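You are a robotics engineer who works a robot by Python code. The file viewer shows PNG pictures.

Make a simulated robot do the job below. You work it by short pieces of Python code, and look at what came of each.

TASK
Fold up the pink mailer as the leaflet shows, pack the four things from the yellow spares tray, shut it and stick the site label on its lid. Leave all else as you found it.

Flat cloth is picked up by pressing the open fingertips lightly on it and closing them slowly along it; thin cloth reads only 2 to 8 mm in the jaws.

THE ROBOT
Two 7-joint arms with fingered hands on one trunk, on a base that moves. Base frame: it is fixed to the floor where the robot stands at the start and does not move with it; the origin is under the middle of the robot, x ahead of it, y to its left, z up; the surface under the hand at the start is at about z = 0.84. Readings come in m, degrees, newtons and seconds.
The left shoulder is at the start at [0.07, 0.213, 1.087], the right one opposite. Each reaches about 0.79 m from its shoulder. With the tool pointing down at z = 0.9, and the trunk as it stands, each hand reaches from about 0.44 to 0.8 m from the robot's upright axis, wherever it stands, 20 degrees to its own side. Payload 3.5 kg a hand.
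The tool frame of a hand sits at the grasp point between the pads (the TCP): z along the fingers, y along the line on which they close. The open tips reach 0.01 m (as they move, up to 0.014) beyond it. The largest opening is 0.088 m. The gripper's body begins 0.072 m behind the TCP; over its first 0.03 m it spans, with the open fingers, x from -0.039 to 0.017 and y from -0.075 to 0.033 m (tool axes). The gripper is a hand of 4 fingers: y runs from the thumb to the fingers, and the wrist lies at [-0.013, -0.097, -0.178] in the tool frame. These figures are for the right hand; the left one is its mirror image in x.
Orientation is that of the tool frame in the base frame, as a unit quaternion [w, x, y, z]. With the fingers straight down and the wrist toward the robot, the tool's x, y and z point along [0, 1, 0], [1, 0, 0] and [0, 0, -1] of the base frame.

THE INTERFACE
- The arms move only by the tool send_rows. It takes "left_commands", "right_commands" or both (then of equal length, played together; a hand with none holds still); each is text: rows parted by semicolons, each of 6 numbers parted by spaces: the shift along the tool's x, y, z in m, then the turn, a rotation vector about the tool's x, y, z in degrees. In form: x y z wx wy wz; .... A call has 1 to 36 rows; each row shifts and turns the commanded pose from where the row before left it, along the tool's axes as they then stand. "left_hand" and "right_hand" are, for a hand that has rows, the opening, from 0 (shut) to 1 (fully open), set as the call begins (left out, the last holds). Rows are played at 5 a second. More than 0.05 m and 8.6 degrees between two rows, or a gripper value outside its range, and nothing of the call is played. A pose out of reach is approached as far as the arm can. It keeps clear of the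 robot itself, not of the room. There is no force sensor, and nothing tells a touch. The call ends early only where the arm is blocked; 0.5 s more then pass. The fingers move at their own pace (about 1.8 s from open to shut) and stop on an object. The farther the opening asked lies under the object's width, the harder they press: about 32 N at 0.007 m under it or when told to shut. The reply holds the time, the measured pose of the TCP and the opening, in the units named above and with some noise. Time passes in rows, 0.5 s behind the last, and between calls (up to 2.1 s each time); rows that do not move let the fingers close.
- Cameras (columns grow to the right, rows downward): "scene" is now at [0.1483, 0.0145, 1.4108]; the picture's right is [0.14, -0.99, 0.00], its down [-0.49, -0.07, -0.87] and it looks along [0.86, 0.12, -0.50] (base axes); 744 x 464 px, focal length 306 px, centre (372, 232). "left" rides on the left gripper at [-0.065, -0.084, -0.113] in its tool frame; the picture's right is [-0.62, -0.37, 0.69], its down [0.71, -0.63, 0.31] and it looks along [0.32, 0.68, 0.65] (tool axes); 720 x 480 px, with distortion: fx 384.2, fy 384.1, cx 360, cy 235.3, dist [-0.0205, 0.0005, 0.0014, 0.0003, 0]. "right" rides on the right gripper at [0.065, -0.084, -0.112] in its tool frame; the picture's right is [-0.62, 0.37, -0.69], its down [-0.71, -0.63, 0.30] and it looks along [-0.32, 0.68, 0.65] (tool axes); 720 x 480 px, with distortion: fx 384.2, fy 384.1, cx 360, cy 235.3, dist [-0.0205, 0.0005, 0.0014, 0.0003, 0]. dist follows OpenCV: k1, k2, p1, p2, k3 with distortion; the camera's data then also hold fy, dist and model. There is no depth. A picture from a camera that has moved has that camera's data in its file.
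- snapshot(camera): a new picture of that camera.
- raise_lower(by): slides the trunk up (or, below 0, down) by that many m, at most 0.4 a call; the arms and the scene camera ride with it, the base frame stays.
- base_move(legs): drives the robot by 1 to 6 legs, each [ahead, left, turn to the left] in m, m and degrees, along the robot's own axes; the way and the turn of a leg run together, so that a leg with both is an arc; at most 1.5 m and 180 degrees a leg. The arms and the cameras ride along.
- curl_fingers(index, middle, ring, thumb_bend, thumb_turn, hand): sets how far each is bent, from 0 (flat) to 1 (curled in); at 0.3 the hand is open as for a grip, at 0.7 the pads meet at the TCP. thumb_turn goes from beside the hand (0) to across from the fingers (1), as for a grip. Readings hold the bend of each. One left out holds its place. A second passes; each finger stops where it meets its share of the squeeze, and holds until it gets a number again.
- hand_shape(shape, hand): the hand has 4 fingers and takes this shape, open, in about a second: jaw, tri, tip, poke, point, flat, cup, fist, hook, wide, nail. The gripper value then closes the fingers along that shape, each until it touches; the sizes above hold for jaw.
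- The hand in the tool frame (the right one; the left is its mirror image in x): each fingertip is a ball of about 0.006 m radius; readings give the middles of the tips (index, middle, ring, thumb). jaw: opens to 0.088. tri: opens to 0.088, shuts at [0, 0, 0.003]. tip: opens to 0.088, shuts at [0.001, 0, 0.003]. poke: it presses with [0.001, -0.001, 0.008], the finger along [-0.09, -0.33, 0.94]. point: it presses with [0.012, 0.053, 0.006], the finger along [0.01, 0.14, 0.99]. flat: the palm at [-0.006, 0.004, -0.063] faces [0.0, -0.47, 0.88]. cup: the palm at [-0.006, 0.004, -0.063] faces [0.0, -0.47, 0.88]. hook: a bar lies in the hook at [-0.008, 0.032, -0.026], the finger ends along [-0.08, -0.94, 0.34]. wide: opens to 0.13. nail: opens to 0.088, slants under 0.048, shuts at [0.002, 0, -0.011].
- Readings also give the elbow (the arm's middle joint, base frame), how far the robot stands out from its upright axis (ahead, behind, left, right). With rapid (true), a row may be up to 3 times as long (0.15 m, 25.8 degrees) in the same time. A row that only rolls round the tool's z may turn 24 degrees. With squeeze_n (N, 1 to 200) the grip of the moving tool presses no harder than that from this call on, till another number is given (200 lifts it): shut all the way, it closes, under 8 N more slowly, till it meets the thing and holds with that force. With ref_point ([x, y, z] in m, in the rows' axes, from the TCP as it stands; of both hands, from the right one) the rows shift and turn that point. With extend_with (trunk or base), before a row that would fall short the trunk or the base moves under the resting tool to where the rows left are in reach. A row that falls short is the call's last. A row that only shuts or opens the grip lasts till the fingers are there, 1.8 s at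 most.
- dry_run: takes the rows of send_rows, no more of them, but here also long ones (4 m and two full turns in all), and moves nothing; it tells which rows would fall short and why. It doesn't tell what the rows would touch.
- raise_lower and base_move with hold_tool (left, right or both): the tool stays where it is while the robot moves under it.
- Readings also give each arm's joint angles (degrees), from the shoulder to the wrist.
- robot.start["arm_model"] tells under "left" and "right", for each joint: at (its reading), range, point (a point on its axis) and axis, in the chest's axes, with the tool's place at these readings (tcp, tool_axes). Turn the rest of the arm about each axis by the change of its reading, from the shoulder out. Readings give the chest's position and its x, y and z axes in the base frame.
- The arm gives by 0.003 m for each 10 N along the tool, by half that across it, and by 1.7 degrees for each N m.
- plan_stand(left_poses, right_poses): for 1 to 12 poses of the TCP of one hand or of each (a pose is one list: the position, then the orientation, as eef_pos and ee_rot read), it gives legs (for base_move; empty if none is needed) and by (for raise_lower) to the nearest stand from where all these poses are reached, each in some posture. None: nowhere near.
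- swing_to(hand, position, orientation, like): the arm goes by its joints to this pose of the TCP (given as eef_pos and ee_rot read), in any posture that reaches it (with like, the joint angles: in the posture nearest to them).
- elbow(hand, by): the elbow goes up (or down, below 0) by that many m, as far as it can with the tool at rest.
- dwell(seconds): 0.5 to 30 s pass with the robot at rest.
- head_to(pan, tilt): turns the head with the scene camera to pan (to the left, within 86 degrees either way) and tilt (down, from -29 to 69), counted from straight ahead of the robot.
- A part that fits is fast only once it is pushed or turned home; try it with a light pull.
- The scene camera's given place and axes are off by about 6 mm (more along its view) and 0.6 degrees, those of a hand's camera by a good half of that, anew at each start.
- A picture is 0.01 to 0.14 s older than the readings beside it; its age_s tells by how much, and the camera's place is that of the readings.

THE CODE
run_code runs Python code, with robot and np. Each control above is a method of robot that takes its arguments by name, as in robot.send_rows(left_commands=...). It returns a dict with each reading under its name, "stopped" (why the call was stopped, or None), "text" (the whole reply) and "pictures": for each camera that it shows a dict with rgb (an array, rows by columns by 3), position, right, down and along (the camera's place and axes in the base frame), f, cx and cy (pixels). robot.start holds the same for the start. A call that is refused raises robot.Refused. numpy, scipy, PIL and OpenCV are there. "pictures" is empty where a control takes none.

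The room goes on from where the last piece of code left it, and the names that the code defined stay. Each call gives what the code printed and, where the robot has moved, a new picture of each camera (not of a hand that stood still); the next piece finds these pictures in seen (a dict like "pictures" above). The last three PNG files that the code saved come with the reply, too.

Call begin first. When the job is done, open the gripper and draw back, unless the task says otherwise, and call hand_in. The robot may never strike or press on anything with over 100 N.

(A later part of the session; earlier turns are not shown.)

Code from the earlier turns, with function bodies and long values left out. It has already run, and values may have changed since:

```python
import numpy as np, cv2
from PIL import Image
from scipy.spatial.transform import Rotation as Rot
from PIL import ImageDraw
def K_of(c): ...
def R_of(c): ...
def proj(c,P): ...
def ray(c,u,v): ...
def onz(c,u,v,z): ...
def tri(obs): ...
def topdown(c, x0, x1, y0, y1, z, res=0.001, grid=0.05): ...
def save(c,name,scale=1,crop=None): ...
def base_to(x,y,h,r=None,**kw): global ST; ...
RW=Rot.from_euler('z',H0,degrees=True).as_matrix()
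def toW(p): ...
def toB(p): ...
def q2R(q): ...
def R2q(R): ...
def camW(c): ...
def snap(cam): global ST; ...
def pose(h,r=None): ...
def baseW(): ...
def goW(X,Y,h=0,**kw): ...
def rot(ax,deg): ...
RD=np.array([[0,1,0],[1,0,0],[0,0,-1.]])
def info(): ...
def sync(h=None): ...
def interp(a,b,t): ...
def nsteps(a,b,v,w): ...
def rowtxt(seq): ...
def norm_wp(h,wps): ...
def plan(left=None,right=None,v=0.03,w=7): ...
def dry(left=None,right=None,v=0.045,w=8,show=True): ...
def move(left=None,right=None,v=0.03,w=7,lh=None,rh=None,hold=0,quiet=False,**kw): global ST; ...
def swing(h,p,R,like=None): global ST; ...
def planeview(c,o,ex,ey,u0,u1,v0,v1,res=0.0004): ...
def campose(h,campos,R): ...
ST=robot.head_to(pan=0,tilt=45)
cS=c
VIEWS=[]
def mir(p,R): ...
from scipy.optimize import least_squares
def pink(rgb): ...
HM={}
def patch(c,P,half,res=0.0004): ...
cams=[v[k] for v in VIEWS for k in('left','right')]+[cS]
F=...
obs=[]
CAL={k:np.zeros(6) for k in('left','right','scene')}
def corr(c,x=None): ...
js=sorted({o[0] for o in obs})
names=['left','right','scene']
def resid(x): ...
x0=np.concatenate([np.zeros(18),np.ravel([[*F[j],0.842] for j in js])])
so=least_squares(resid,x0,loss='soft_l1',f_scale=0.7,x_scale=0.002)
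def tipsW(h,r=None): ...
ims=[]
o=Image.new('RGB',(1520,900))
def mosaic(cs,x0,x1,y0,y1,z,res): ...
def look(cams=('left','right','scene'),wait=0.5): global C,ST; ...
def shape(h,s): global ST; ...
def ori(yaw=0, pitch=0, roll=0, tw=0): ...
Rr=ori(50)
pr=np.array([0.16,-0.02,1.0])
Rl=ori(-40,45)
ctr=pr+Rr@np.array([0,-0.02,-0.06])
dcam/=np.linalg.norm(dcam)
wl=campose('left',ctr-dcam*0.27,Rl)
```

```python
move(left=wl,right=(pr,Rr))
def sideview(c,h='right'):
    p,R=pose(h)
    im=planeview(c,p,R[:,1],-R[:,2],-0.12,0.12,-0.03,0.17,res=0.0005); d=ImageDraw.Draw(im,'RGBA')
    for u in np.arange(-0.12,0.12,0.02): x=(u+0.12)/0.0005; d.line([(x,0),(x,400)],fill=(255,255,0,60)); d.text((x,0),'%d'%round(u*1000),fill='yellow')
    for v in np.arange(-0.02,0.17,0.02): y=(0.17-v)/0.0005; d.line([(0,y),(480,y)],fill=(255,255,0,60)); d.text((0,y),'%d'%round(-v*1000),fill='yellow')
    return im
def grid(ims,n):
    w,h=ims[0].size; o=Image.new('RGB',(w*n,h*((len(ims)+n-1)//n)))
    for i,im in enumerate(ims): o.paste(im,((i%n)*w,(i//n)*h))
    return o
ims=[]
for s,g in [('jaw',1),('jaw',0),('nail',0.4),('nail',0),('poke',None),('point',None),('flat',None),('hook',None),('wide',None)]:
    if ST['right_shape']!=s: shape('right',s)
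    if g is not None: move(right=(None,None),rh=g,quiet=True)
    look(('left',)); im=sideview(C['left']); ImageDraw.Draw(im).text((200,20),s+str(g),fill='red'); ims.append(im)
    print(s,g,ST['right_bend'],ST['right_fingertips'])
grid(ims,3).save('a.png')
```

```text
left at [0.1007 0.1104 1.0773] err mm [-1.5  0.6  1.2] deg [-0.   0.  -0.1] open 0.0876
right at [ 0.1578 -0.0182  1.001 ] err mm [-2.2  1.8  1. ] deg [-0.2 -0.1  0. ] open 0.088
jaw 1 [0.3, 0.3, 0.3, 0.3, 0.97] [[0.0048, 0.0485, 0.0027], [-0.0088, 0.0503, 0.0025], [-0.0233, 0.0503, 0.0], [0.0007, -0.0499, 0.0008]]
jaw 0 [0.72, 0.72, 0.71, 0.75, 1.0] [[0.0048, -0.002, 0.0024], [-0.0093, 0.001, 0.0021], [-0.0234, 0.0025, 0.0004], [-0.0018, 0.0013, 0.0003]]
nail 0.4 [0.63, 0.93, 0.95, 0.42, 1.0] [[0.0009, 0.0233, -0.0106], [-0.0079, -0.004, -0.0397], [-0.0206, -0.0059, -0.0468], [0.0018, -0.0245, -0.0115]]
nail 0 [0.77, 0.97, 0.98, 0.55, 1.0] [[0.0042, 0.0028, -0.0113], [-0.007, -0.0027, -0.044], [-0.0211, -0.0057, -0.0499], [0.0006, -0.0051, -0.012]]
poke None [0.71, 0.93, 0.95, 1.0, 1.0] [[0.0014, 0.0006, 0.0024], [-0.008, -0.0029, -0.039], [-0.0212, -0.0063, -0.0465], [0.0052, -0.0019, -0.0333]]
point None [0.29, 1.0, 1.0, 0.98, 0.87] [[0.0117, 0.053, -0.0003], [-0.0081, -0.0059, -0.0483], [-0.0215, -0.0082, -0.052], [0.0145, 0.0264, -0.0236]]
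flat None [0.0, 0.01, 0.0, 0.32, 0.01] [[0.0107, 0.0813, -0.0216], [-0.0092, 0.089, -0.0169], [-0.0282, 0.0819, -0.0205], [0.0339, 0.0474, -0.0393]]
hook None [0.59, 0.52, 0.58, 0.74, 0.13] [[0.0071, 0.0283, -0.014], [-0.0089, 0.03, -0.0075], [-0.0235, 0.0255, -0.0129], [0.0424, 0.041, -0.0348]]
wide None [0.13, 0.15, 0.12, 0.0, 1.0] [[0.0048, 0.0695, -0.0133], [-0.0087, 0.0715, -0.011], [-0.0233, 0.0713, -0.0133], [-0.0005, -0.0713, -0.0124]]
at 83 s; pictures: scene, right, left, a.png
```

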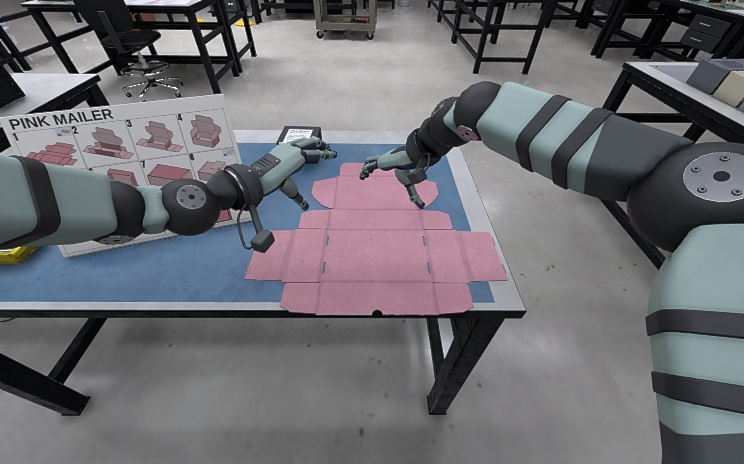

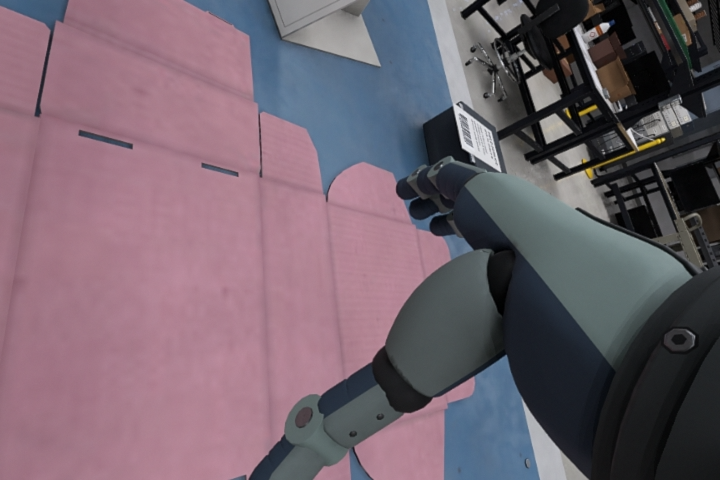

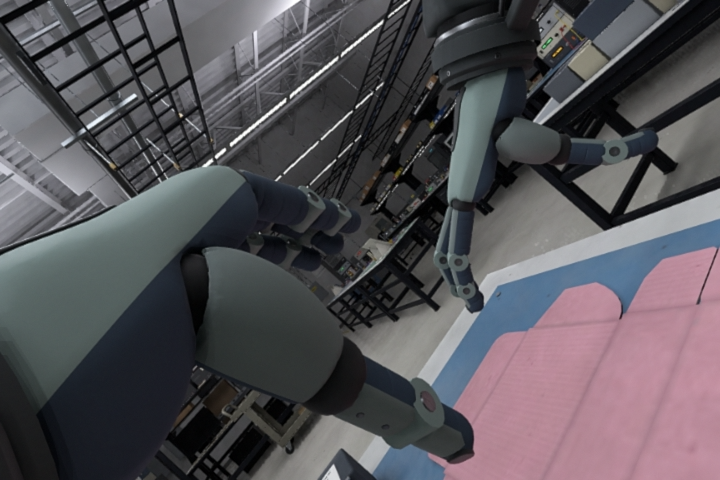

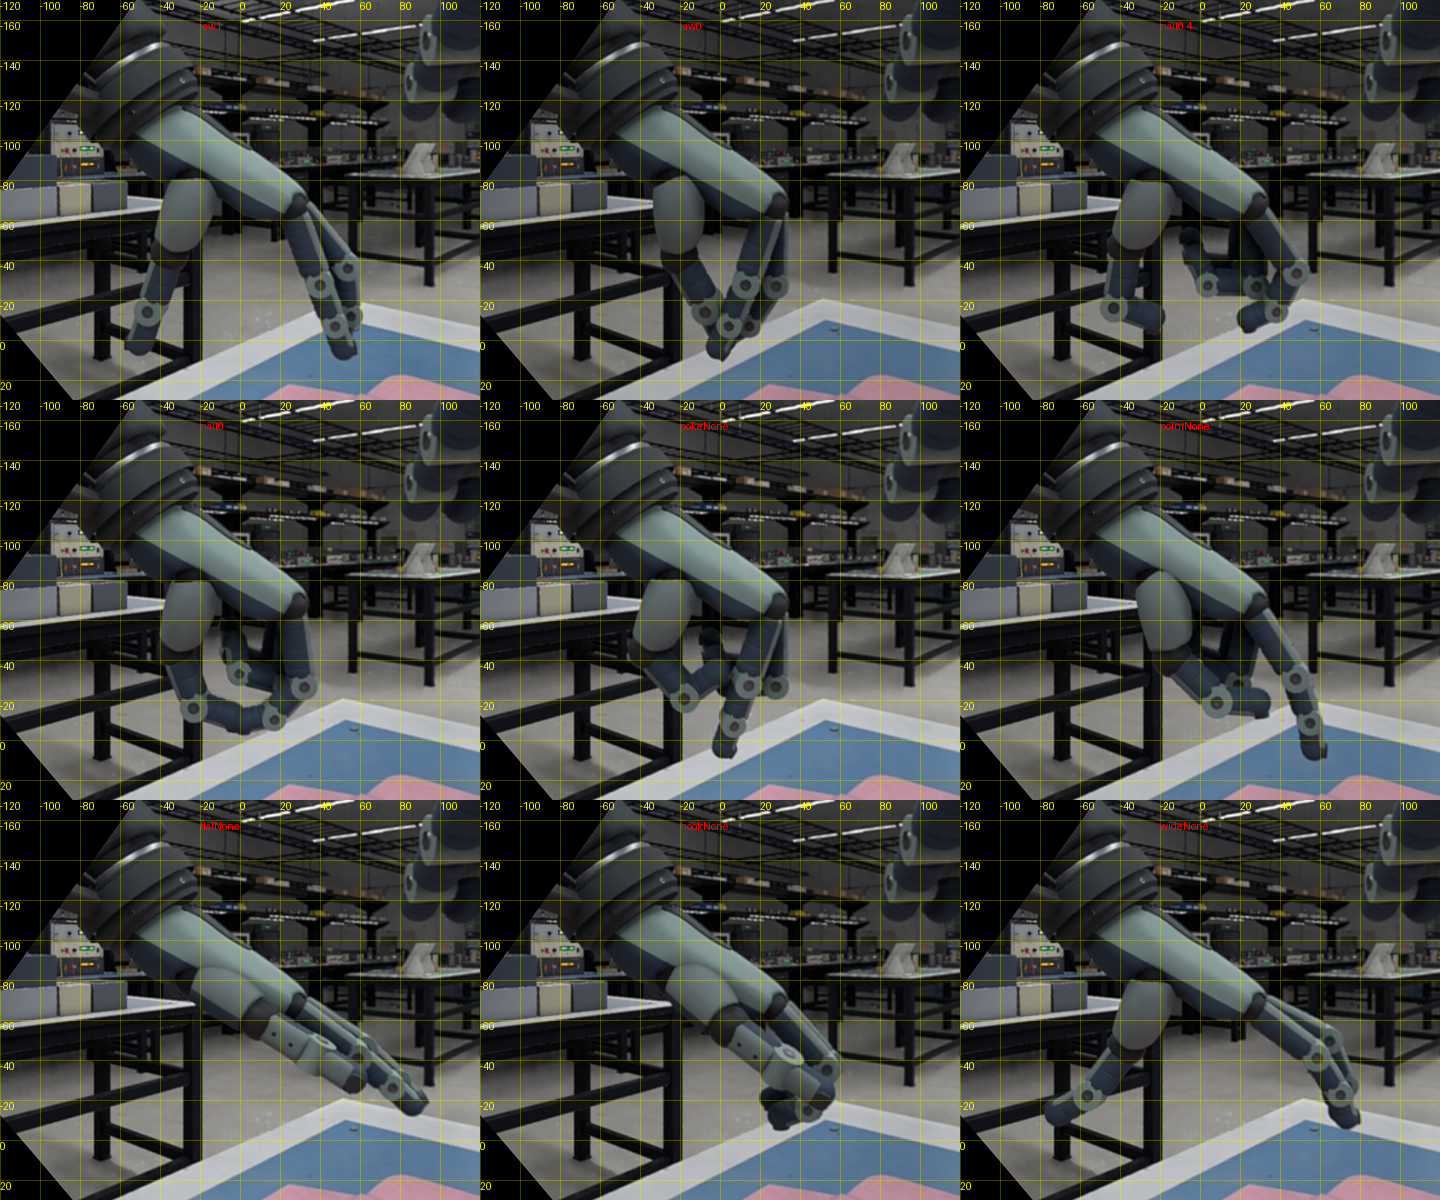

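```python
def sym(half): return half+[(x,-y) for x,y in half[::-1]]
def my(poly): return [(x,-y) for x,y in poly]
earF=[(-0.0815,0.1195),(-0.0815,0.191),(-0.085,0.195),(-0.138,0.195),(-0.151,0.171),(-0.1545,0.1195)]
earB=[(0.081,0.1195),(0.081,0.191),(0.085,0.1945),(0.138,0.1945),(0.151,0.170),(0.1545,0.1195)]
lidF=[(0.158,0.110),(0.163,0.128),(0.173,0.143),(0.195,0.163),(0.224,0.1805),(0.2815,0.1805),(0.305,0.110)]
outer=[(-0.0805,0.1235),(-0.0805,0.2015),(0.0805,0.2015),(0.0805,0.1235)]
strip=[(-0.076,0.2015),(-0.076,0.2085),(0.076,0.2085),(0.076,0.2015)]
inner=[(-0.076,0.2085),(-0.0735,0.2845),(0.0735,0.2845),(0.076,0.2085)]
# name: parent, hinge point, hinge axis (positive folds upward), polygon
PAN={'base':(None,None,None,sym([(-0.0785,0.1235),(0.0785,0.1235)])),
'F':('base',(-0.0785,0),(0,1,0),sym([(-0.0785,0.1205),(-0.1575,0.1205)])),
'B':('base',(0.0785,0),(0,-1,0),sym([(0.0785,0.1205),(0.1565,0.1205)])),
'eFL':('F',(0,0.1195),(1,0,0),earF),'eFR':('F',(0,-0.1195),(-1,0,0),my(earF)),
'eBL':('B',(0,0.1195),(1,0,0),earB),'eBR':('B',(0,-0.1195),(-1,0,0),my(earB)),
'lid':('B',(0.1565,0),(0,-1,0),sym([(0.1565,0.111),(0.312,0.111)])),
'lL':('lid',(0,0.110),(1,0,0),lidF),'lR':('lid',(0,-0.110),(-1,0,0),my(lidF)),
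'tuck':('lid',(0.312,0),(0,-1,0),sym([(0.312,0.1065),(0.366,0.1065),(0.379,0.101),(0.3845,0.088)])),
'oL':('base',(0,0.1235),(1,0,0),outer),'sL':('oL',(0,0.2015),(1,0,0),strip),'iL':('sL',(0,0.2085),(1,0,0),inner),
'oR':('base',(0,-0.1235),(-1,0,0),my(outer)),'sR':('oR',(0,-0.2015),(-1,0,0),my(strip)),'iR':('sR',(0,-0.2085),(-1,0,0),my(inner))}
BOX={'x':0.1405,'y':0.0055,'z':0.8440,'yaw':0.6,'rx':0,'ry':0}; BOX.update({k:0. for k in PAN if k!='base'})
def T_of(name,b=None):
    b=b or BOX
    if name=='base': return np.array([b['x'],b['y'],b['z']]),rot('z',b['yaw'])@rot('y',b['ry'])@rot('x',b['rx'])
    par,hp,ax,_=PAN[name]; p,R=T_of(par,b); h=np.array([*hp,0.]); Q=rot(ax,b[name])
    return p+R@(h-Q@h),R@Q
def PW(name,x,y,z=0,b=None):
    p,R=T_of(name,b); return p+R@np.array([x,y,z])
def BW(x,y,z=0,b=None): return PW('base',x,y,z,b)
def polyW(name,b=None):
    p,R=T_of(name,b); return p+np.array([[x,y,0] for x,y in PAN[name][3]])@R.T
def overlay(c,b=None,scale=2,crop=None,pts=None,only=None):
    im=Image.fromarray(c['rgb']); im=im.resize((im.width*scale,im.height*scale),Image.LANCZOS); d=ImageDraw.Draw(im)
    for n in (PAN if only is None else only):
        P=polyW(n,b); P=np.vstack([P,P[:1]])
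        for a,e in zip(P[:-1],P[1:]):
            u=proj(c,a+np.linspace(0,1,8)[:,None]*(e-a))
            if (np.abs(u)<3000).all(): d.line([tuple(x) for x in (u+0.5)*scale],fill=(0,255,0),width=1)
    if pts is not None:
        for u in (proj(c,pts)+0.5)*scale: d.ellipse([u[0]-3,u[1]-3,u[0]+3,u[1]+3],outline='cyan')
    if crop: im=im.crop([int(v*scale) for v in crop])
    return im
SH={'jaw':[[0.0048,0.0485,0.0027],[-0.0088,0.0503,0.0025],[-0.0233,0.0503,0.0],[0.0007,-0.0499,0.0008]],
'shut':[[0.0048,-0.002,0.0024],[-0.0093,0.001,0.0021],[-0.0234,0.0025,0.0004],[-0.0018,0.0013,0.0003]],
'poke':[[0.0014,0.0006,0.0024],[-0.008,-0.0029,-0.039],[-0.0212,-0.0063,-0.0465],[0.0052,-0.0019,-0.0333]],
'point':[[0.0117,0.053,-0.0003],[-0.0081,-0.0059,-0.0483],[-0.0215,-0.0082,-0.052],[0.0145,0.0264,-0.0236]],
'flat':[[0.0107,0.0813,-0.0216],[-0.0092,0.089,-0.0169],[-0.0282,0.0819,-0.0205],[0.0339,0.0474,-0.0393]]}
def mx(h,v):
    v=np.array(v,float); 
    if h=='left': v[...,0]*=-1
    return v
def at(h,tip,P,R): return (np.array(P,float)-R@mx(h,tip),R)   # pose that puts a tool point at P
def spheres(h,p,R,tips=None):
    tips=mx(h,ST[h+'_fingertips']) if tips is None else np.array(tips)
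    S=[]
    def cap(n,a,b,r0,r1,k=5):
        for t in np.linspace(0,1,k): S.append((n,np.array(a)*(1-t)+np.array(b)*t,r0*(1-t)+r1*t))
    cap('wrist',(-0.012,-0.052,-0.126),(-0.013,-0.097,-0.178),0.040,0.043,3)
    cap('cam',(0.02,-0.075,-0.135),(0.069,-0.091,-0.119),0.012,0.012,3); S.append(('cam',np.array((0.069,-0.091,-0.119)),0.027))
    for x in(-0.025,-0.009,0.006): cap('palm',(x,-0.04,-0.103),(x,0.025,-0.068),0.016,0.010)
    for i,x in enumerate((0.006,-0.009,-0.024)):
        k=np.array((x,0.027,-0.066)); t=tips[i]; d=np.linalg.norm(t-k); L=0.074 if i!=1 else 0.08
        n=np.array([0,(t-k)[2],-(t-k)[1]]); n/=np.linalg.norm(n); m=(k+t)/2+n*0.85*np.sqrt(max(L*L-d*d,0))/2
        cap('f%d'%i,k,m,0.008,0.0075); cap('f%d'%i,m,t,0.0075,0.006)
    k=np.array((0.004,-0.024,-0.078)); t=tips[3]; d=np.linalg.norm(t-k); n=np.array([0,-(t-k)[2],(t-k)[1]]); n/=np.linalg.norm(n)
    m=(k+t)/2+n*0.7*np.sqrt(max(0.086**2-d*d,0))/2
    cap('thumb',k,m,0.016,0.011); cap('thumb',m,t,0.009,0.0065)
    return [(n,p+R@mx(h,c),r) for n,c,r in S]
def dpoly(name,Pts,b=None):
    p,R=T_of(name,b); q=(Pts-p)@R; poly=np.array(PAN[name][3],np.float32)*1000
    d2=np.array([max(0,-cv2.pointPolygonTest(poly,(float(x*1000),float(y*1000)),True))/1000 for x,y,_ in q])
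    return np.hypot(d2,q[:,2])
ZT=0.8432
def clear(h,p,R,tips=None,b=None,lim=0.006,other=None,show=True):
    S=spheres(h,p,R,tips); Pts=np.array([s[1] for s in S]); rr=np.array([s[2] for s in S]); out={}
    def put(n,d):
        for s,x in zip(S,d):
            if x<lim: out[(s[0],n)]=min(out.get((s[0],n),1),x)
    for n in PAN: put(n,dpoly(n,Pts,b)-rr-0.001)
    dx=np.maximum(-0.006-Pts[:,0],0); dy=np.maximum(-0.295-Pts[:,1],0); dz=np.maximum(Pts[:,2]-ZT,0)
    put('table',np.sqrt(dx**2+dy**2+dz**2)-rr)
    if other is not None:
        Q=np.array([s[1] for s in other]); qr=np.array([s[2] for s in other])
        put('other',(np.linalg.norm(Pts[:,None]-Q[None],axis=2)-qr).min(1)-rr-0.01)
    if show: print(h,{'%s/%s'%k:round(v*1000,1) for k,v in out.items()})
    return out
v=VIEWS[1]; grid([overlay(corr(v['left']),scale=1),overlay(corr(v['right']),scale=1),overlay(corr(VIEWS[0]['left']),scale=1),overlay(corr(VIEWS[0]['right']),scale=1)],2).save('a.png')
overlay(corr(cS),scale=4,crop=(230,150,530,330)).save('b.png')
```

```text
at 83 s; pictures: a.png, b.png
```

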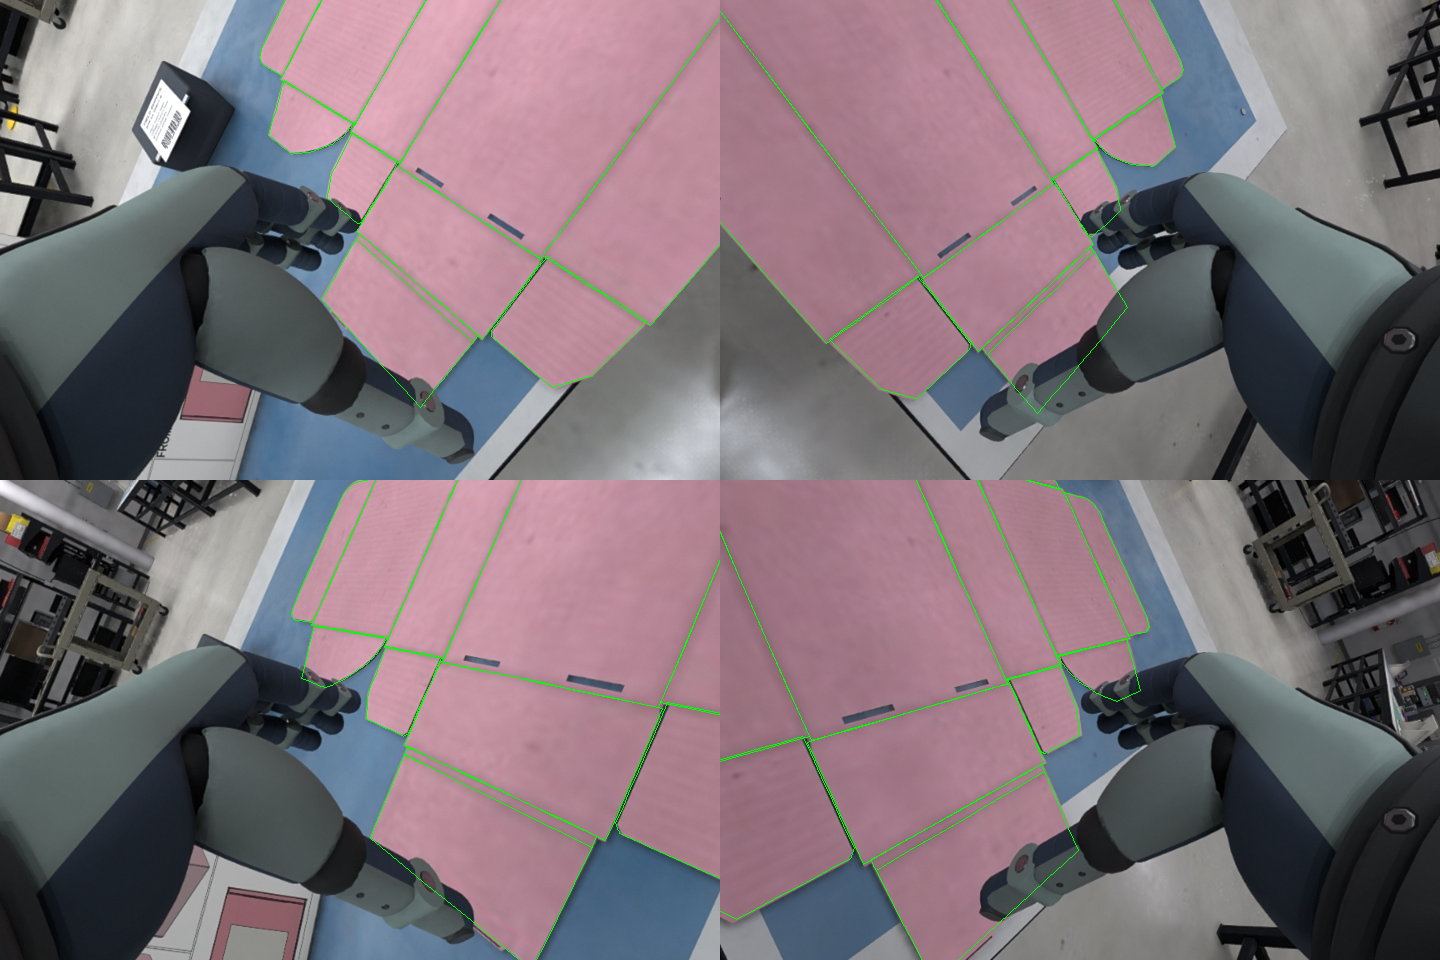

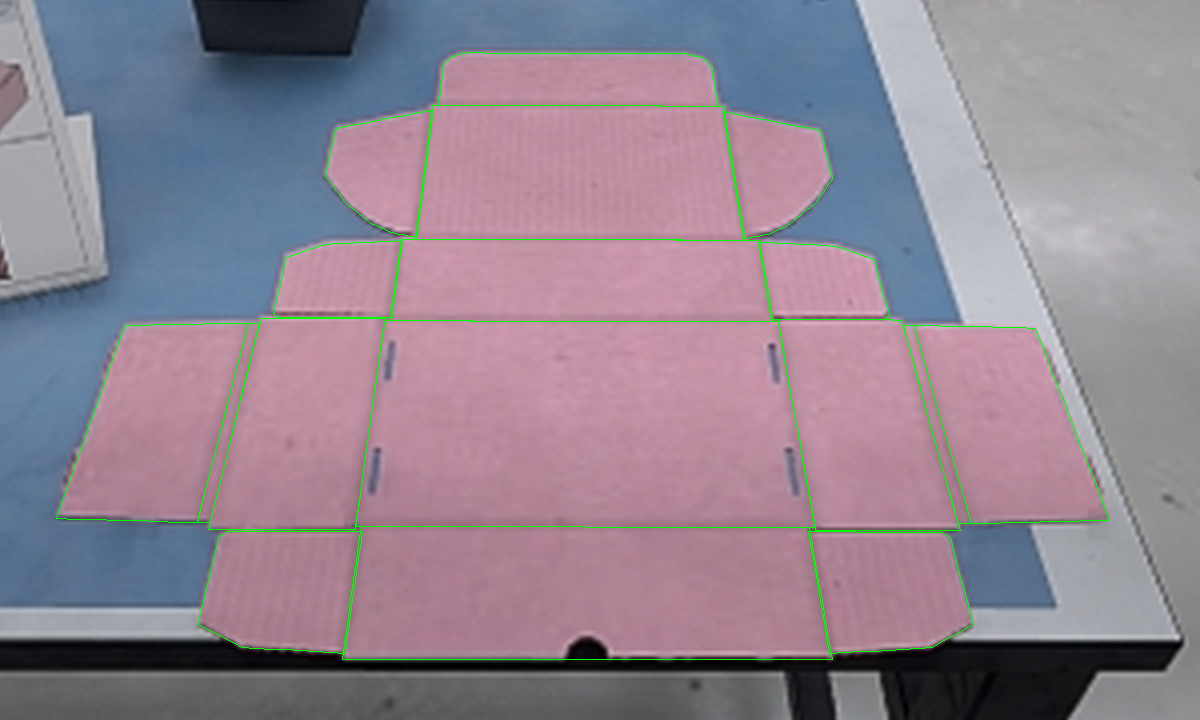

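```python
move(left=(np.array([0.08,0.16,1.0]),ori(-30)),right=(np.array([0.05,-0.2,1.0]),ori(20,10)))
goW(-0.55,0.0); sync()
shape('right','flat')
RL=ori(-35)
move(left=(np.array([0.165,0.075,0.90]),RL),lh=0.35)
move(left=(np.array([0.165,0.075,0.862]),RL),v=0.015); print(ST['left_fingertips'])
for z in [0.858,0.856,0.854,0.852,0.851,0.850]:
    move(left=(np.array([0.165,0.075,z]),RL),hold=1); print(z,ST['left_bend'],tipsW('left')[:,2])
```

```text
left at [0.0781 0.1588 1.001 ] err mm [-1.9 -1.2  1. ] deg [ 0.   0.2 -0. ] open 0.0876
right at [ 0.0483 -0.2015  1.0004] err mm [-1.7 -1.5  0.4] deg [ 0.1 -0.1  0. ] open 0.1296
base None [0.7932, 1.0939, -97.2]
baseW [-0.5488 -0.0003  0.5   ]
left at [0.1661 0.0745 0.9006] err mm [ 1.1 -0.5  0.6] deg [ 0.1 -0.  -0.4] open 0.029
left at [0.1657 0.0749 0.8593] err mm [ 0.7 -0.1 -2.7] deg [-0.  -0.1 -0.2] open 0.029
[[-0.0042, 0.0209, 0.0017], [0.009, 0.0222, 0.0035], [0.0232, 0.0224, -0.0002], [0.0003, -0.0221, 0.0029]]
left at [0.1645 0.0754 0.8557] err mm [-0.5  0.4 -2.3] deg [-0.  -0.1 -0.2] open 0.029
0.858 [0.56, 0.56, 0.56, 0.57, 1.0] [0.854  0.8522 0.856  0.8528]
left at [0.1658 0.0751 0.8558] err mm [ 0.8  0.1 -0.2] deg [-0.  -0.1 -0.2] open 0.029
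0.856 [0.56, 0.56, 0.56, 0.57, 1.0] [0.8541 0.8523 0.8561 0.8529]
left at [0.1659 0.0753 0.8523] err mm [ 0.9  0.3 -1.7] deg [ 0.1 -0.1 -0.2] open 0.0292
0.854 [0.56, 0.56, 0.56, 0.57, 1.0] [0.8506 0.8488 0.8526 0.8494]
left at [0.1662 0.0751 0.8518] err mm [ 1.2  0.1 -0.2] deg [ 0.  -0.5 -0.2] open 0.0318
0.852 [0.57, 0.56, 0.56, 0.54, 1.0] [0.8481 0.8495 0.8523 0.8493]
left at [0.1661 0.0751 0.8521] err mm [1.1 0.1 1.1] deg [ 0.1 -0.1 -0.2] open 0.0301
0.851 [0.56, 0.56, 0.56, 0.57, 1.0] [0.8493 0.8496 0.8524 0.8486]
left at [0.1662 0.0749 0.8521] err mm [ 1.2 -0.1  2.1] deg [ 0.1 -0.1 -0.2] open 0.0304
0.85 [0.56, 0.56, 0.56, 0.56, 1.0] [0.8493 0.8496 0.8524 0.8486]
at 96 s; pictures: scene, right, left
```

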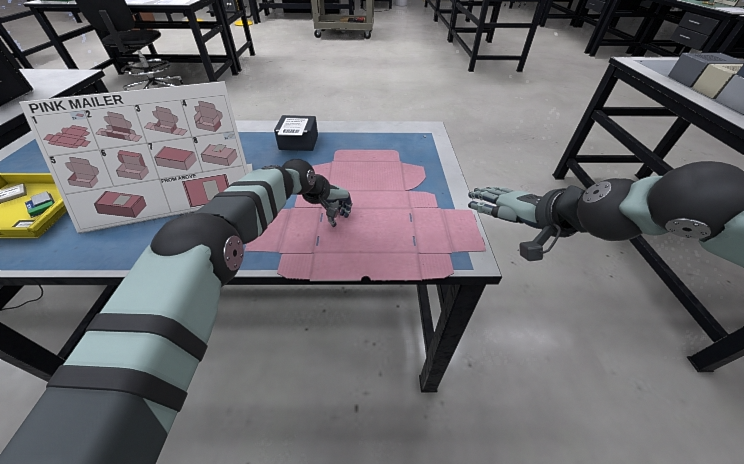

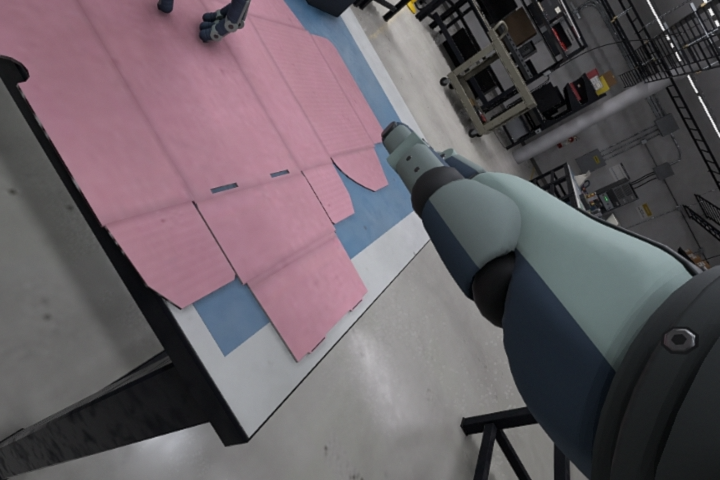

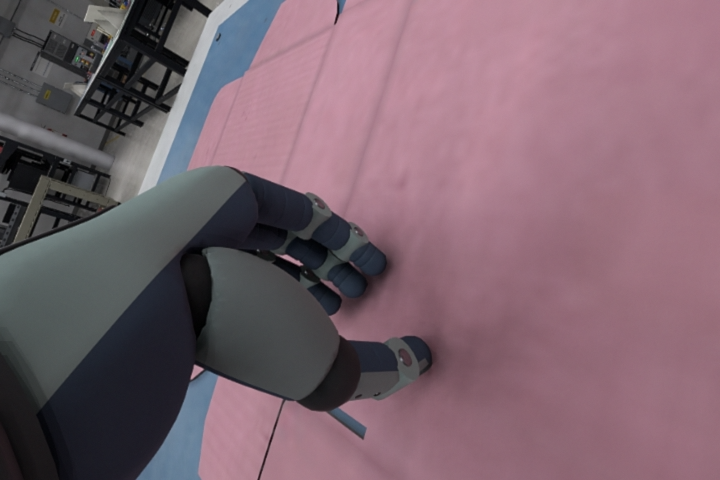

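```python
MID=SH['flat'][1]
RF=ori(15,42)
w0=at('right',MID,[-0.06,-0.06,0.95],RF); w1=at('right',MID,[-0.05,-0.05,0.825],RF); w2=at('right',MID,[-0.0135,-0.05,0.825],RF)
print(dry(right=[w0,w1,w2],show=False)['text'])
move(right=[w0,w1]); move(right=w2,v=0.01); print(tipsW('right'))
look(); save(C['right'],'a.png',3,(250,0,650,300)); info()
```

```text
right hand would fall short: row 4, 5 (row 4: joint 4 at its end (1 is at the shoulder); short by 0.031 m and 5.0 degrees; another posture of the arm reaches the last pose; with extend_with the robot looks for a place from which the rows are in reach)
right fingertips at the last pose, as now bent (base frame): [[0.691, 0.581, 0.82], [0.673, 0.569, 0.823], [0.653, 0.574, 0.821], [0.71, 0.621, 0.812]]
right at [-0.0865 -0.1184  0.9191] err mm [ 18.8 -63.1 166.2] deg [-3.4 10.3  1.9] open 0.0805
['right hand out of reach, approached as far as the arm can: row 6 (row 6: joint 4 at its end (1 is at the shoulder); short by 0.018 m and 3.0 degrees)']
right at [-0.0501 -0.1148  0.9137] err mm [ 18.8 -59.5 160.8] deg [-3.2 10.2  1.4] open 0.0805
[[ 0.002  -0.0885  0.9732]
 [ 0.0175 -0.1041  0.973 ]
 [ 0.0151 -0.1244  0.9738]
 [-0.0408 -0.076   0.9719]]
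t 100.1 base [-0.5488 -0.0003  0.6   ] chest z 1.0825 stopped None
left [0.1659 0.0754 0.8521] x [0.58 0.82 0.  ] y [ 0.82 -0.58  0.  ] z [ 0.  0. -1.] open 0.0297 jaw J [102.2, -3.6, 6.5, 35.6, -15.6, -33.2, -19.7] elb [-0.19  0.19  1.12]
right [-0.0501 -0.1147  0.9138] x [-0.28  0.96 -0.01] y [0.82 0.25 0.52] z [ 0.5   0.14 -0.85] open 0.0805 flat J [111.3, 52.7, 55.4, 136.5, 16.0, 58.1, -59.2] elb [-0.29 -0.43  1.14]
at 100 s; pictures: scene, right, a.png
```

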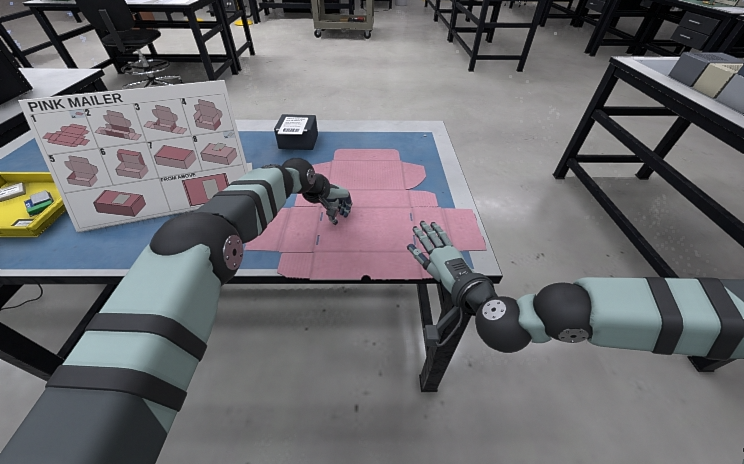

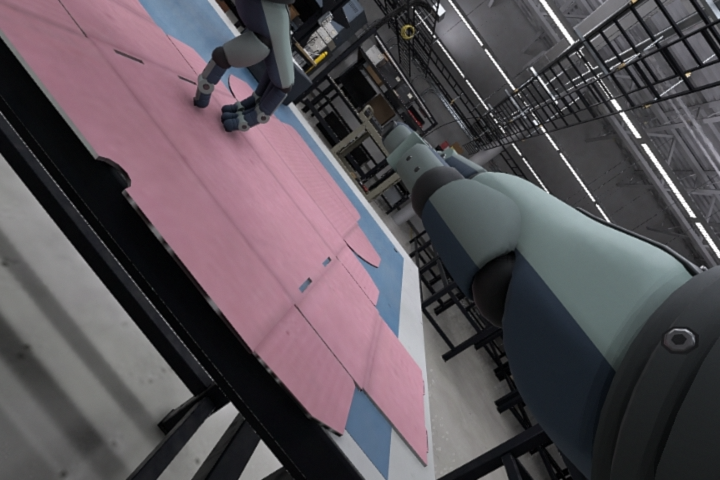

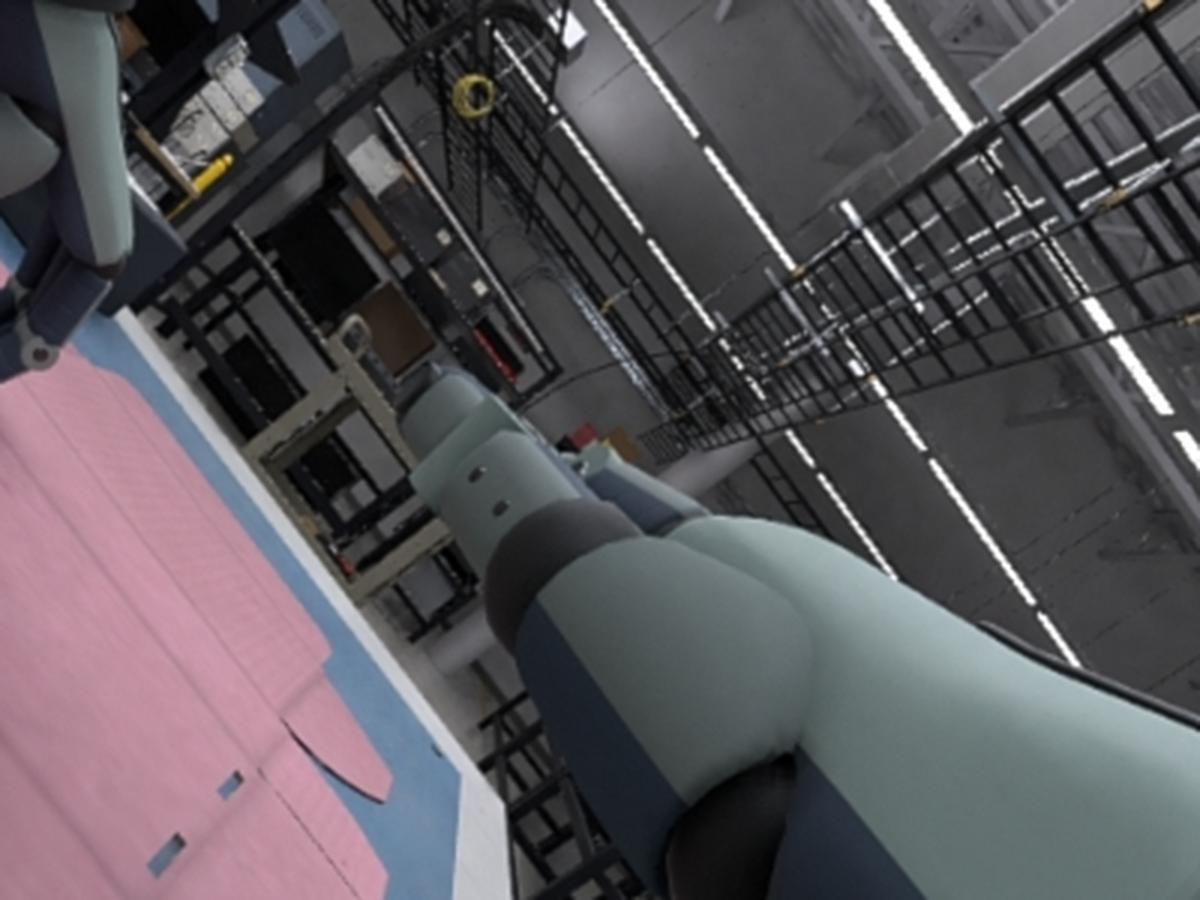

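```python
sync('right')
AM=robot.start['arm_model']
def chest(base=None,z=None):
    if base is None:
        return toW(ST['chest position']), RW.T@np.array(ST['chest axes']).T
    return np.array([base[0],base[1],z if z else ST['chest position'][2]])+rot('z',base[2])@np.array([0.0066,0,0]), rot('z',base[2])
def fk(h,q,ch=None,pts=False):
    m=AM[h]; R=np.eye(3); t=np.zeros(3); P=[]
    for i in range(7):
        pt=np.array(m['point'][i]); P.append(R@pt+t)
        Q=rot(m['axis'][i],q[i]-m['at'][i]); t=t+R@(pt-Q@pt); R=R@Q
    cp,cR=ch or chest()
    p=cp+cR@(R@np.array(m['tcp'])+t); Rt=cR@R@np.array(m['tool_axes']).T
    return (p,Rt,cp+np.array(P)@cR.T) if pts else (p,Rt)
def ik(h,p,R,q0=None,ch=None,marg=9):
    q0=np.array(ST[h+'_joint angles'] if q0 is None else q0,float); rg=np.array(AM[h]['range']); lo,hi=rg[:,0]+marg*0.4,rg[:,1]-marg*0.4; hi[3]=135; lo[3]=12; ch=ch or chest()
    q0=np.clip(q0,lo+0.1,hi-0.1)
    def f(q):
        a,B=fk(h,q,ch); return np.concatenate([(a-p)*1000,Rot.from_matrix(B@R.T).as_rotvec()*200,(q-q0)*0.01])
    s=least_squares(f,q0,bounds=(lo,hi),max_nfev=40); return s.x,np.linalg.norm(s.fun[:6])
for h in('left','right'): print(fk(h,ST[h+'_joint angles'])[0],pose(h)[0])
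class Fail(Exception): pass
_move=move
def move(left=None,right=None,check=True,**kw):
    if check:
        r=dry(left,right,show=False)
        if 'every row is in reach' not in r['text']: raise Fail(r['text'][:500])
    ok=_move(left,right,**kw)
    if not ok or 'out of reach' in ST['text']:
        for h,x in(('left',left),('right',right)):
            if x is not None: sync(h)
        raise Fail('move ended short')
for yaw in (0,15,30):
  for pit in (25,33,42):
    for Y in(-0.05,):
        q,e=ik('right',*at('right',MID,[-0.03,Y,0.825],ori(yaw,pit))); print(yaw,pit,q.round(),round(e,1))
```

```text
[0.1633 0.0752 0.8527] [0.1659 0.0754 0.8521]
[-0.0523 -0.1156  0.9123] [-0.0501 -0.1147  0.9138]
0 25 [ 74.  28.  65. 124.   3.  95. -66.] 0.0
0 33 [ 82.  18.  51. 120.   9.  99. -45.] 0.0
0 42 [ 84.   9.  42. 114.  12. 105. -31.] 0.0
15 25 [106.  12.  28. 129.  -0.  77. -35.] 0.0
15 33 [105.  -3.  19. 125.   5.  88. -14.] 0.0
15 42 [ 98.  -6.  19. 118.  17.  98.  -2.] 0.0
30 25 [  84.   47.   46.  127.  -30.   47. -106.] 0.0
30 33 [  72.   46.   48.  122.  -49.   40. -122.] 0.0
30 42 [  63.   43.   51.  114.  -62.   30. -130.] 0.0
at 100 s; pictures: none, as the robot has not moved
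```

```python
RF=ori(12,38)
w0=at('right',MID,[-0.005,-0.08,0.91],RF); w1=at('right',MID,[-0.04,-0.06,0.87],RF); w2=at('right',MID,[-0.04,-0.05,0.825],RF); w3=at('right',MID,[-0.016,-0.05,0.828],RF)
move(right=[w0,w1,w2]); move(right=w3,v=0.01); print(tipsW('right'))
look(); overlay(C['right'],scale=3,crop=(200,0,650,300),pts=tipsW('right')).save('a.png'); overlay(C['scene'],scale=5,crop=(280,180,520,360),pts=tipsW('right')).save('b.png');info()
```

```text
right at [-0.0989 -0.0538  0.7539] err mm [ 1.5 -0.4 -3. ] deg [ 0.2 -0.1  0.2] open 0.0805
right at [-0.0772 -0.0536  0.7579] err mm [-0.9 -0.2 -2. ] deg [ 0.2 -0.1  0.2] open 0.0805
[[-0.0305 -0.0332  0.8239]
 [-0.0163 -0.0499  0.8248]
 [-0.0202 -0.07    0.8245]
 [-0.072  -0.0175  0.8183]]
t 103.8 base [-0.5488 -0.0003  0.5   ] chest z 1.0856 stopped None
left [0.165  0.0751 0.8531] x [0.58 0.82 0.  ] y [ 0.82 -0.58  0.  ] z [ 0.  0. -1.] open 0.0311 jaw J [101.9, -3.6, 6.5, 35.3, -15.6, -33.1, -19.8] elb [-0.19  0.19  1.12]
right [-0.0776 -0.0537  0.758 ] x [-0.21  0.98  0.  ] y [0.77 0.17 0.62] z [ 0.6   0.13 -0.79] open 0.0805 flat J [34.6, 33.3, 84.1, 115.4, -70.7, 43.2, -160.1] elb [-0.33 -0.35  0.87]
at 104 s; pictures: scene, right, a.png, b.png
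```

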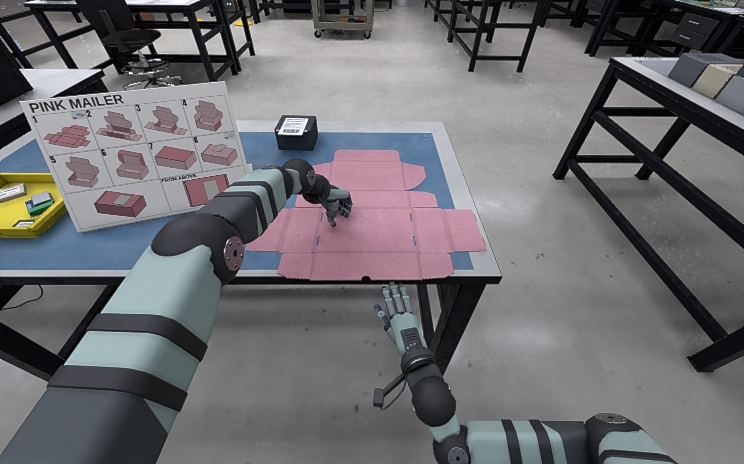

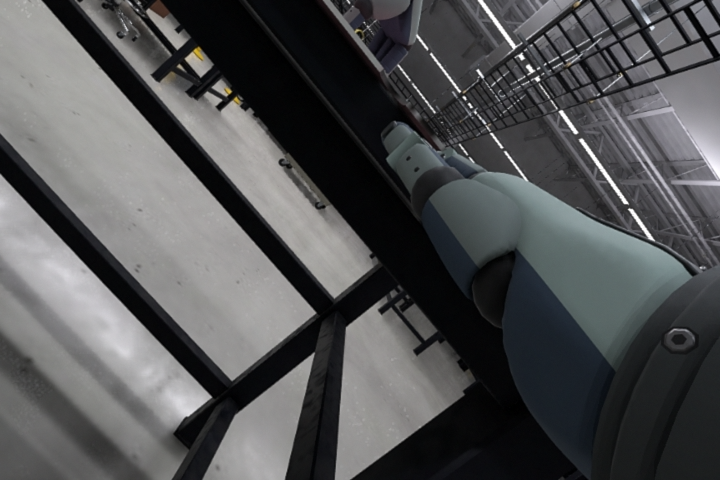

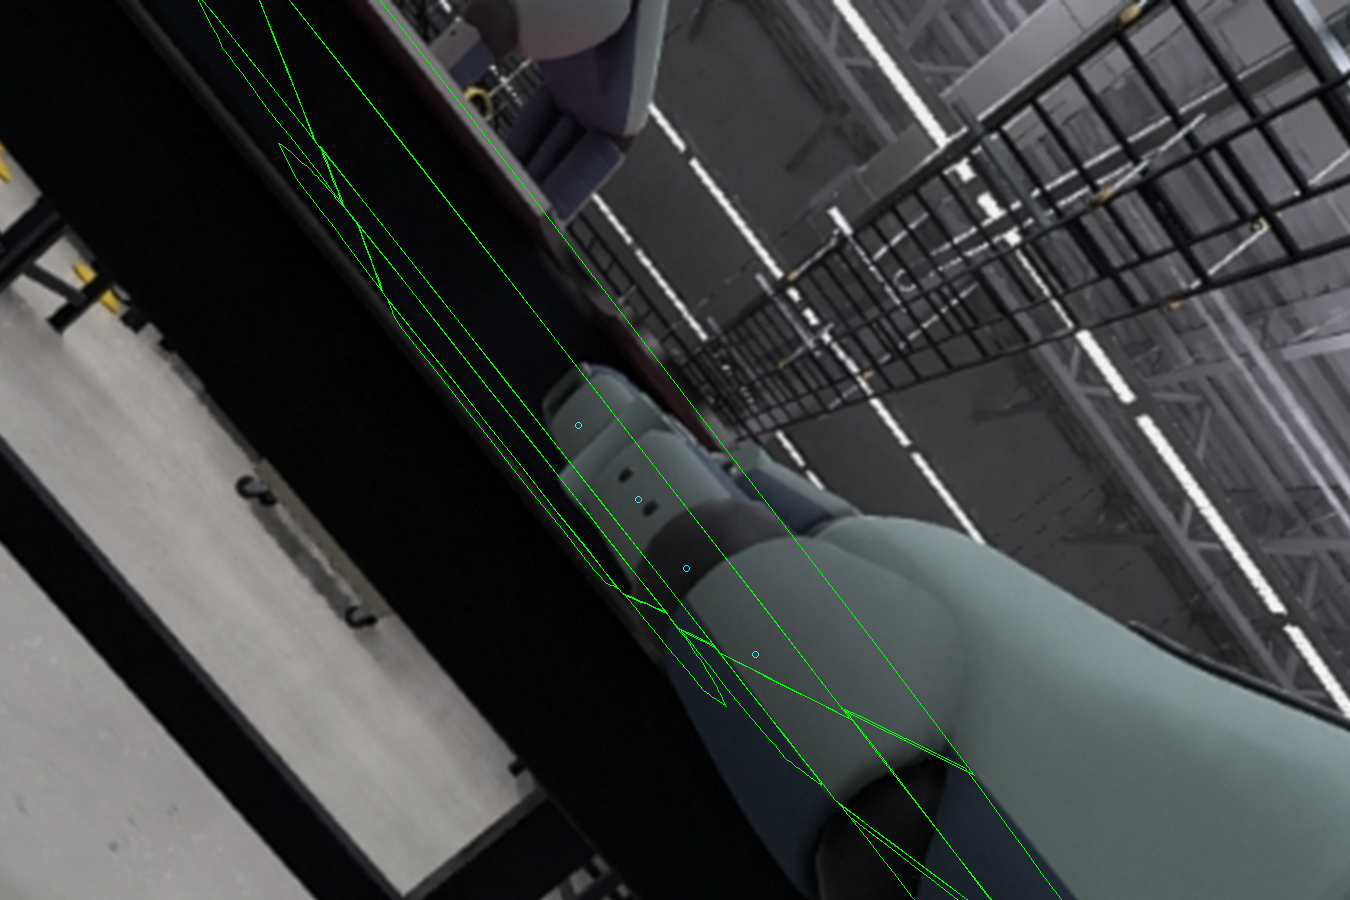

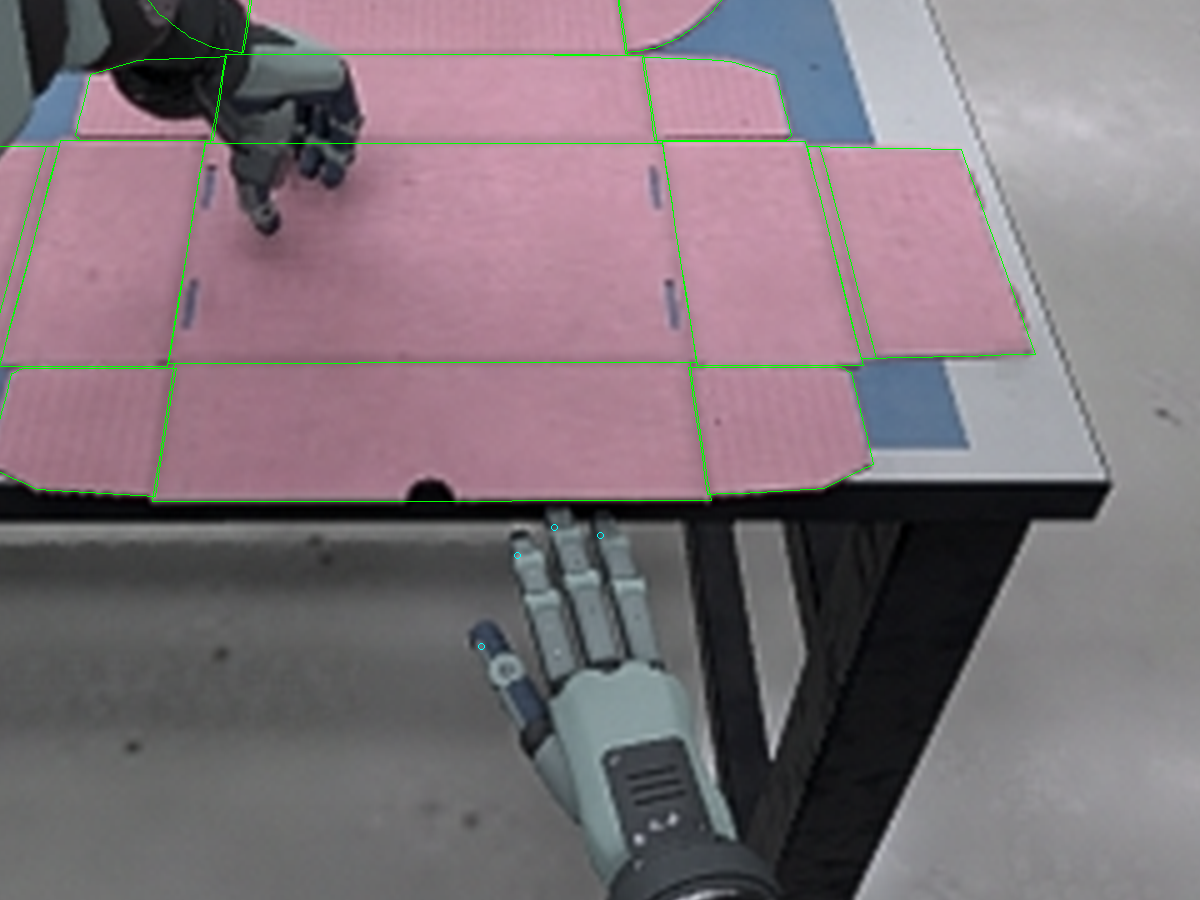

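```python
move(left=(np.array([0.165,0.075,0.848]),RL),right=at('right',MID,[-0.012,-0.05,0.834],RF),v=0.005); print(tipsW('right')[1],tipsW('left')[:,2])
def wallpt(name,ang,x,y,off,b=None):
    b=dict(b or BOX); b[name]=ang; return PW(name,x,y,off,b)
wps=[at('right',MID,[-0.012,-0.05,0.848],RF)]+[at('right',MID,wallpt('F',a,-0.0785-r,-0.055,-0.007),RF) for a,r in[(18,0.071),(30,0.066)]]
move(left=(None,None),right=wps,v=0.005); print(tipsW('right')[1])
BOX['F']=30
look(); overlay(C['right'],scale=2).save('a.png'); overlay(C['scene'],scale=5,crop=(250,150,520,340),pts=tipsW('right')).save('b.png');info()
```

```text
left at [0.1647 0.0759 0.8525] err mm [-0.3  0.9  4.5] deg [ 0.2 -0.3 -0.2] open 0.0318
right at [-0.0756 -0.0544  0.7627] err mm [-3.3 -1.  -3.2] deg [ 0.2 -0.2  0.4] open 0.0805
[-0.0156 -0.0506  0.828 ] [0.8497 0.8502 0.8529 0.8509]
left at [0.1661 0.0739 0.8546] err mm [ 1.1 -1.1  6.6] deg [-0.1 -0.2 -0.1] open 0.0328
right at [-0.0578 -0.0566  0.7993] err mm [ 0.6 -2.2 -3.5] deg [0.2 0.1 0. ] open 0.0805
[ 0.0037 -0.0528  0.8679]
t 107.5 base [-0.5488 -0.0004  0.5   ] chest z 1.0851 stopped None
left [0.1661 0.0735 0.8547] x [0.58 0.82 0.  ] y [ 0.82 -0.58  0.  ] z [ 0. -0. -1.] open 0.0305 jaw J [101.7, -3.7, 6.8, 34.4, -15.5, -33.8, -19.6] elb [-0.18  0.19  1.12]
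right [-0.0577 -0.0567  0.7994] x [-0.21  0.98  0.  ] y [0.77 0.16 0.62] z [ 0.6   0.13 -0.79] open 0.0805 flat J [39.0, 34.8, 87.8, 120.0, -67.6, 50.0, -160.9] elb [-0.31 -0.36  0.88]
at 108 s; pictures: scene, right, a.png, b.png
```

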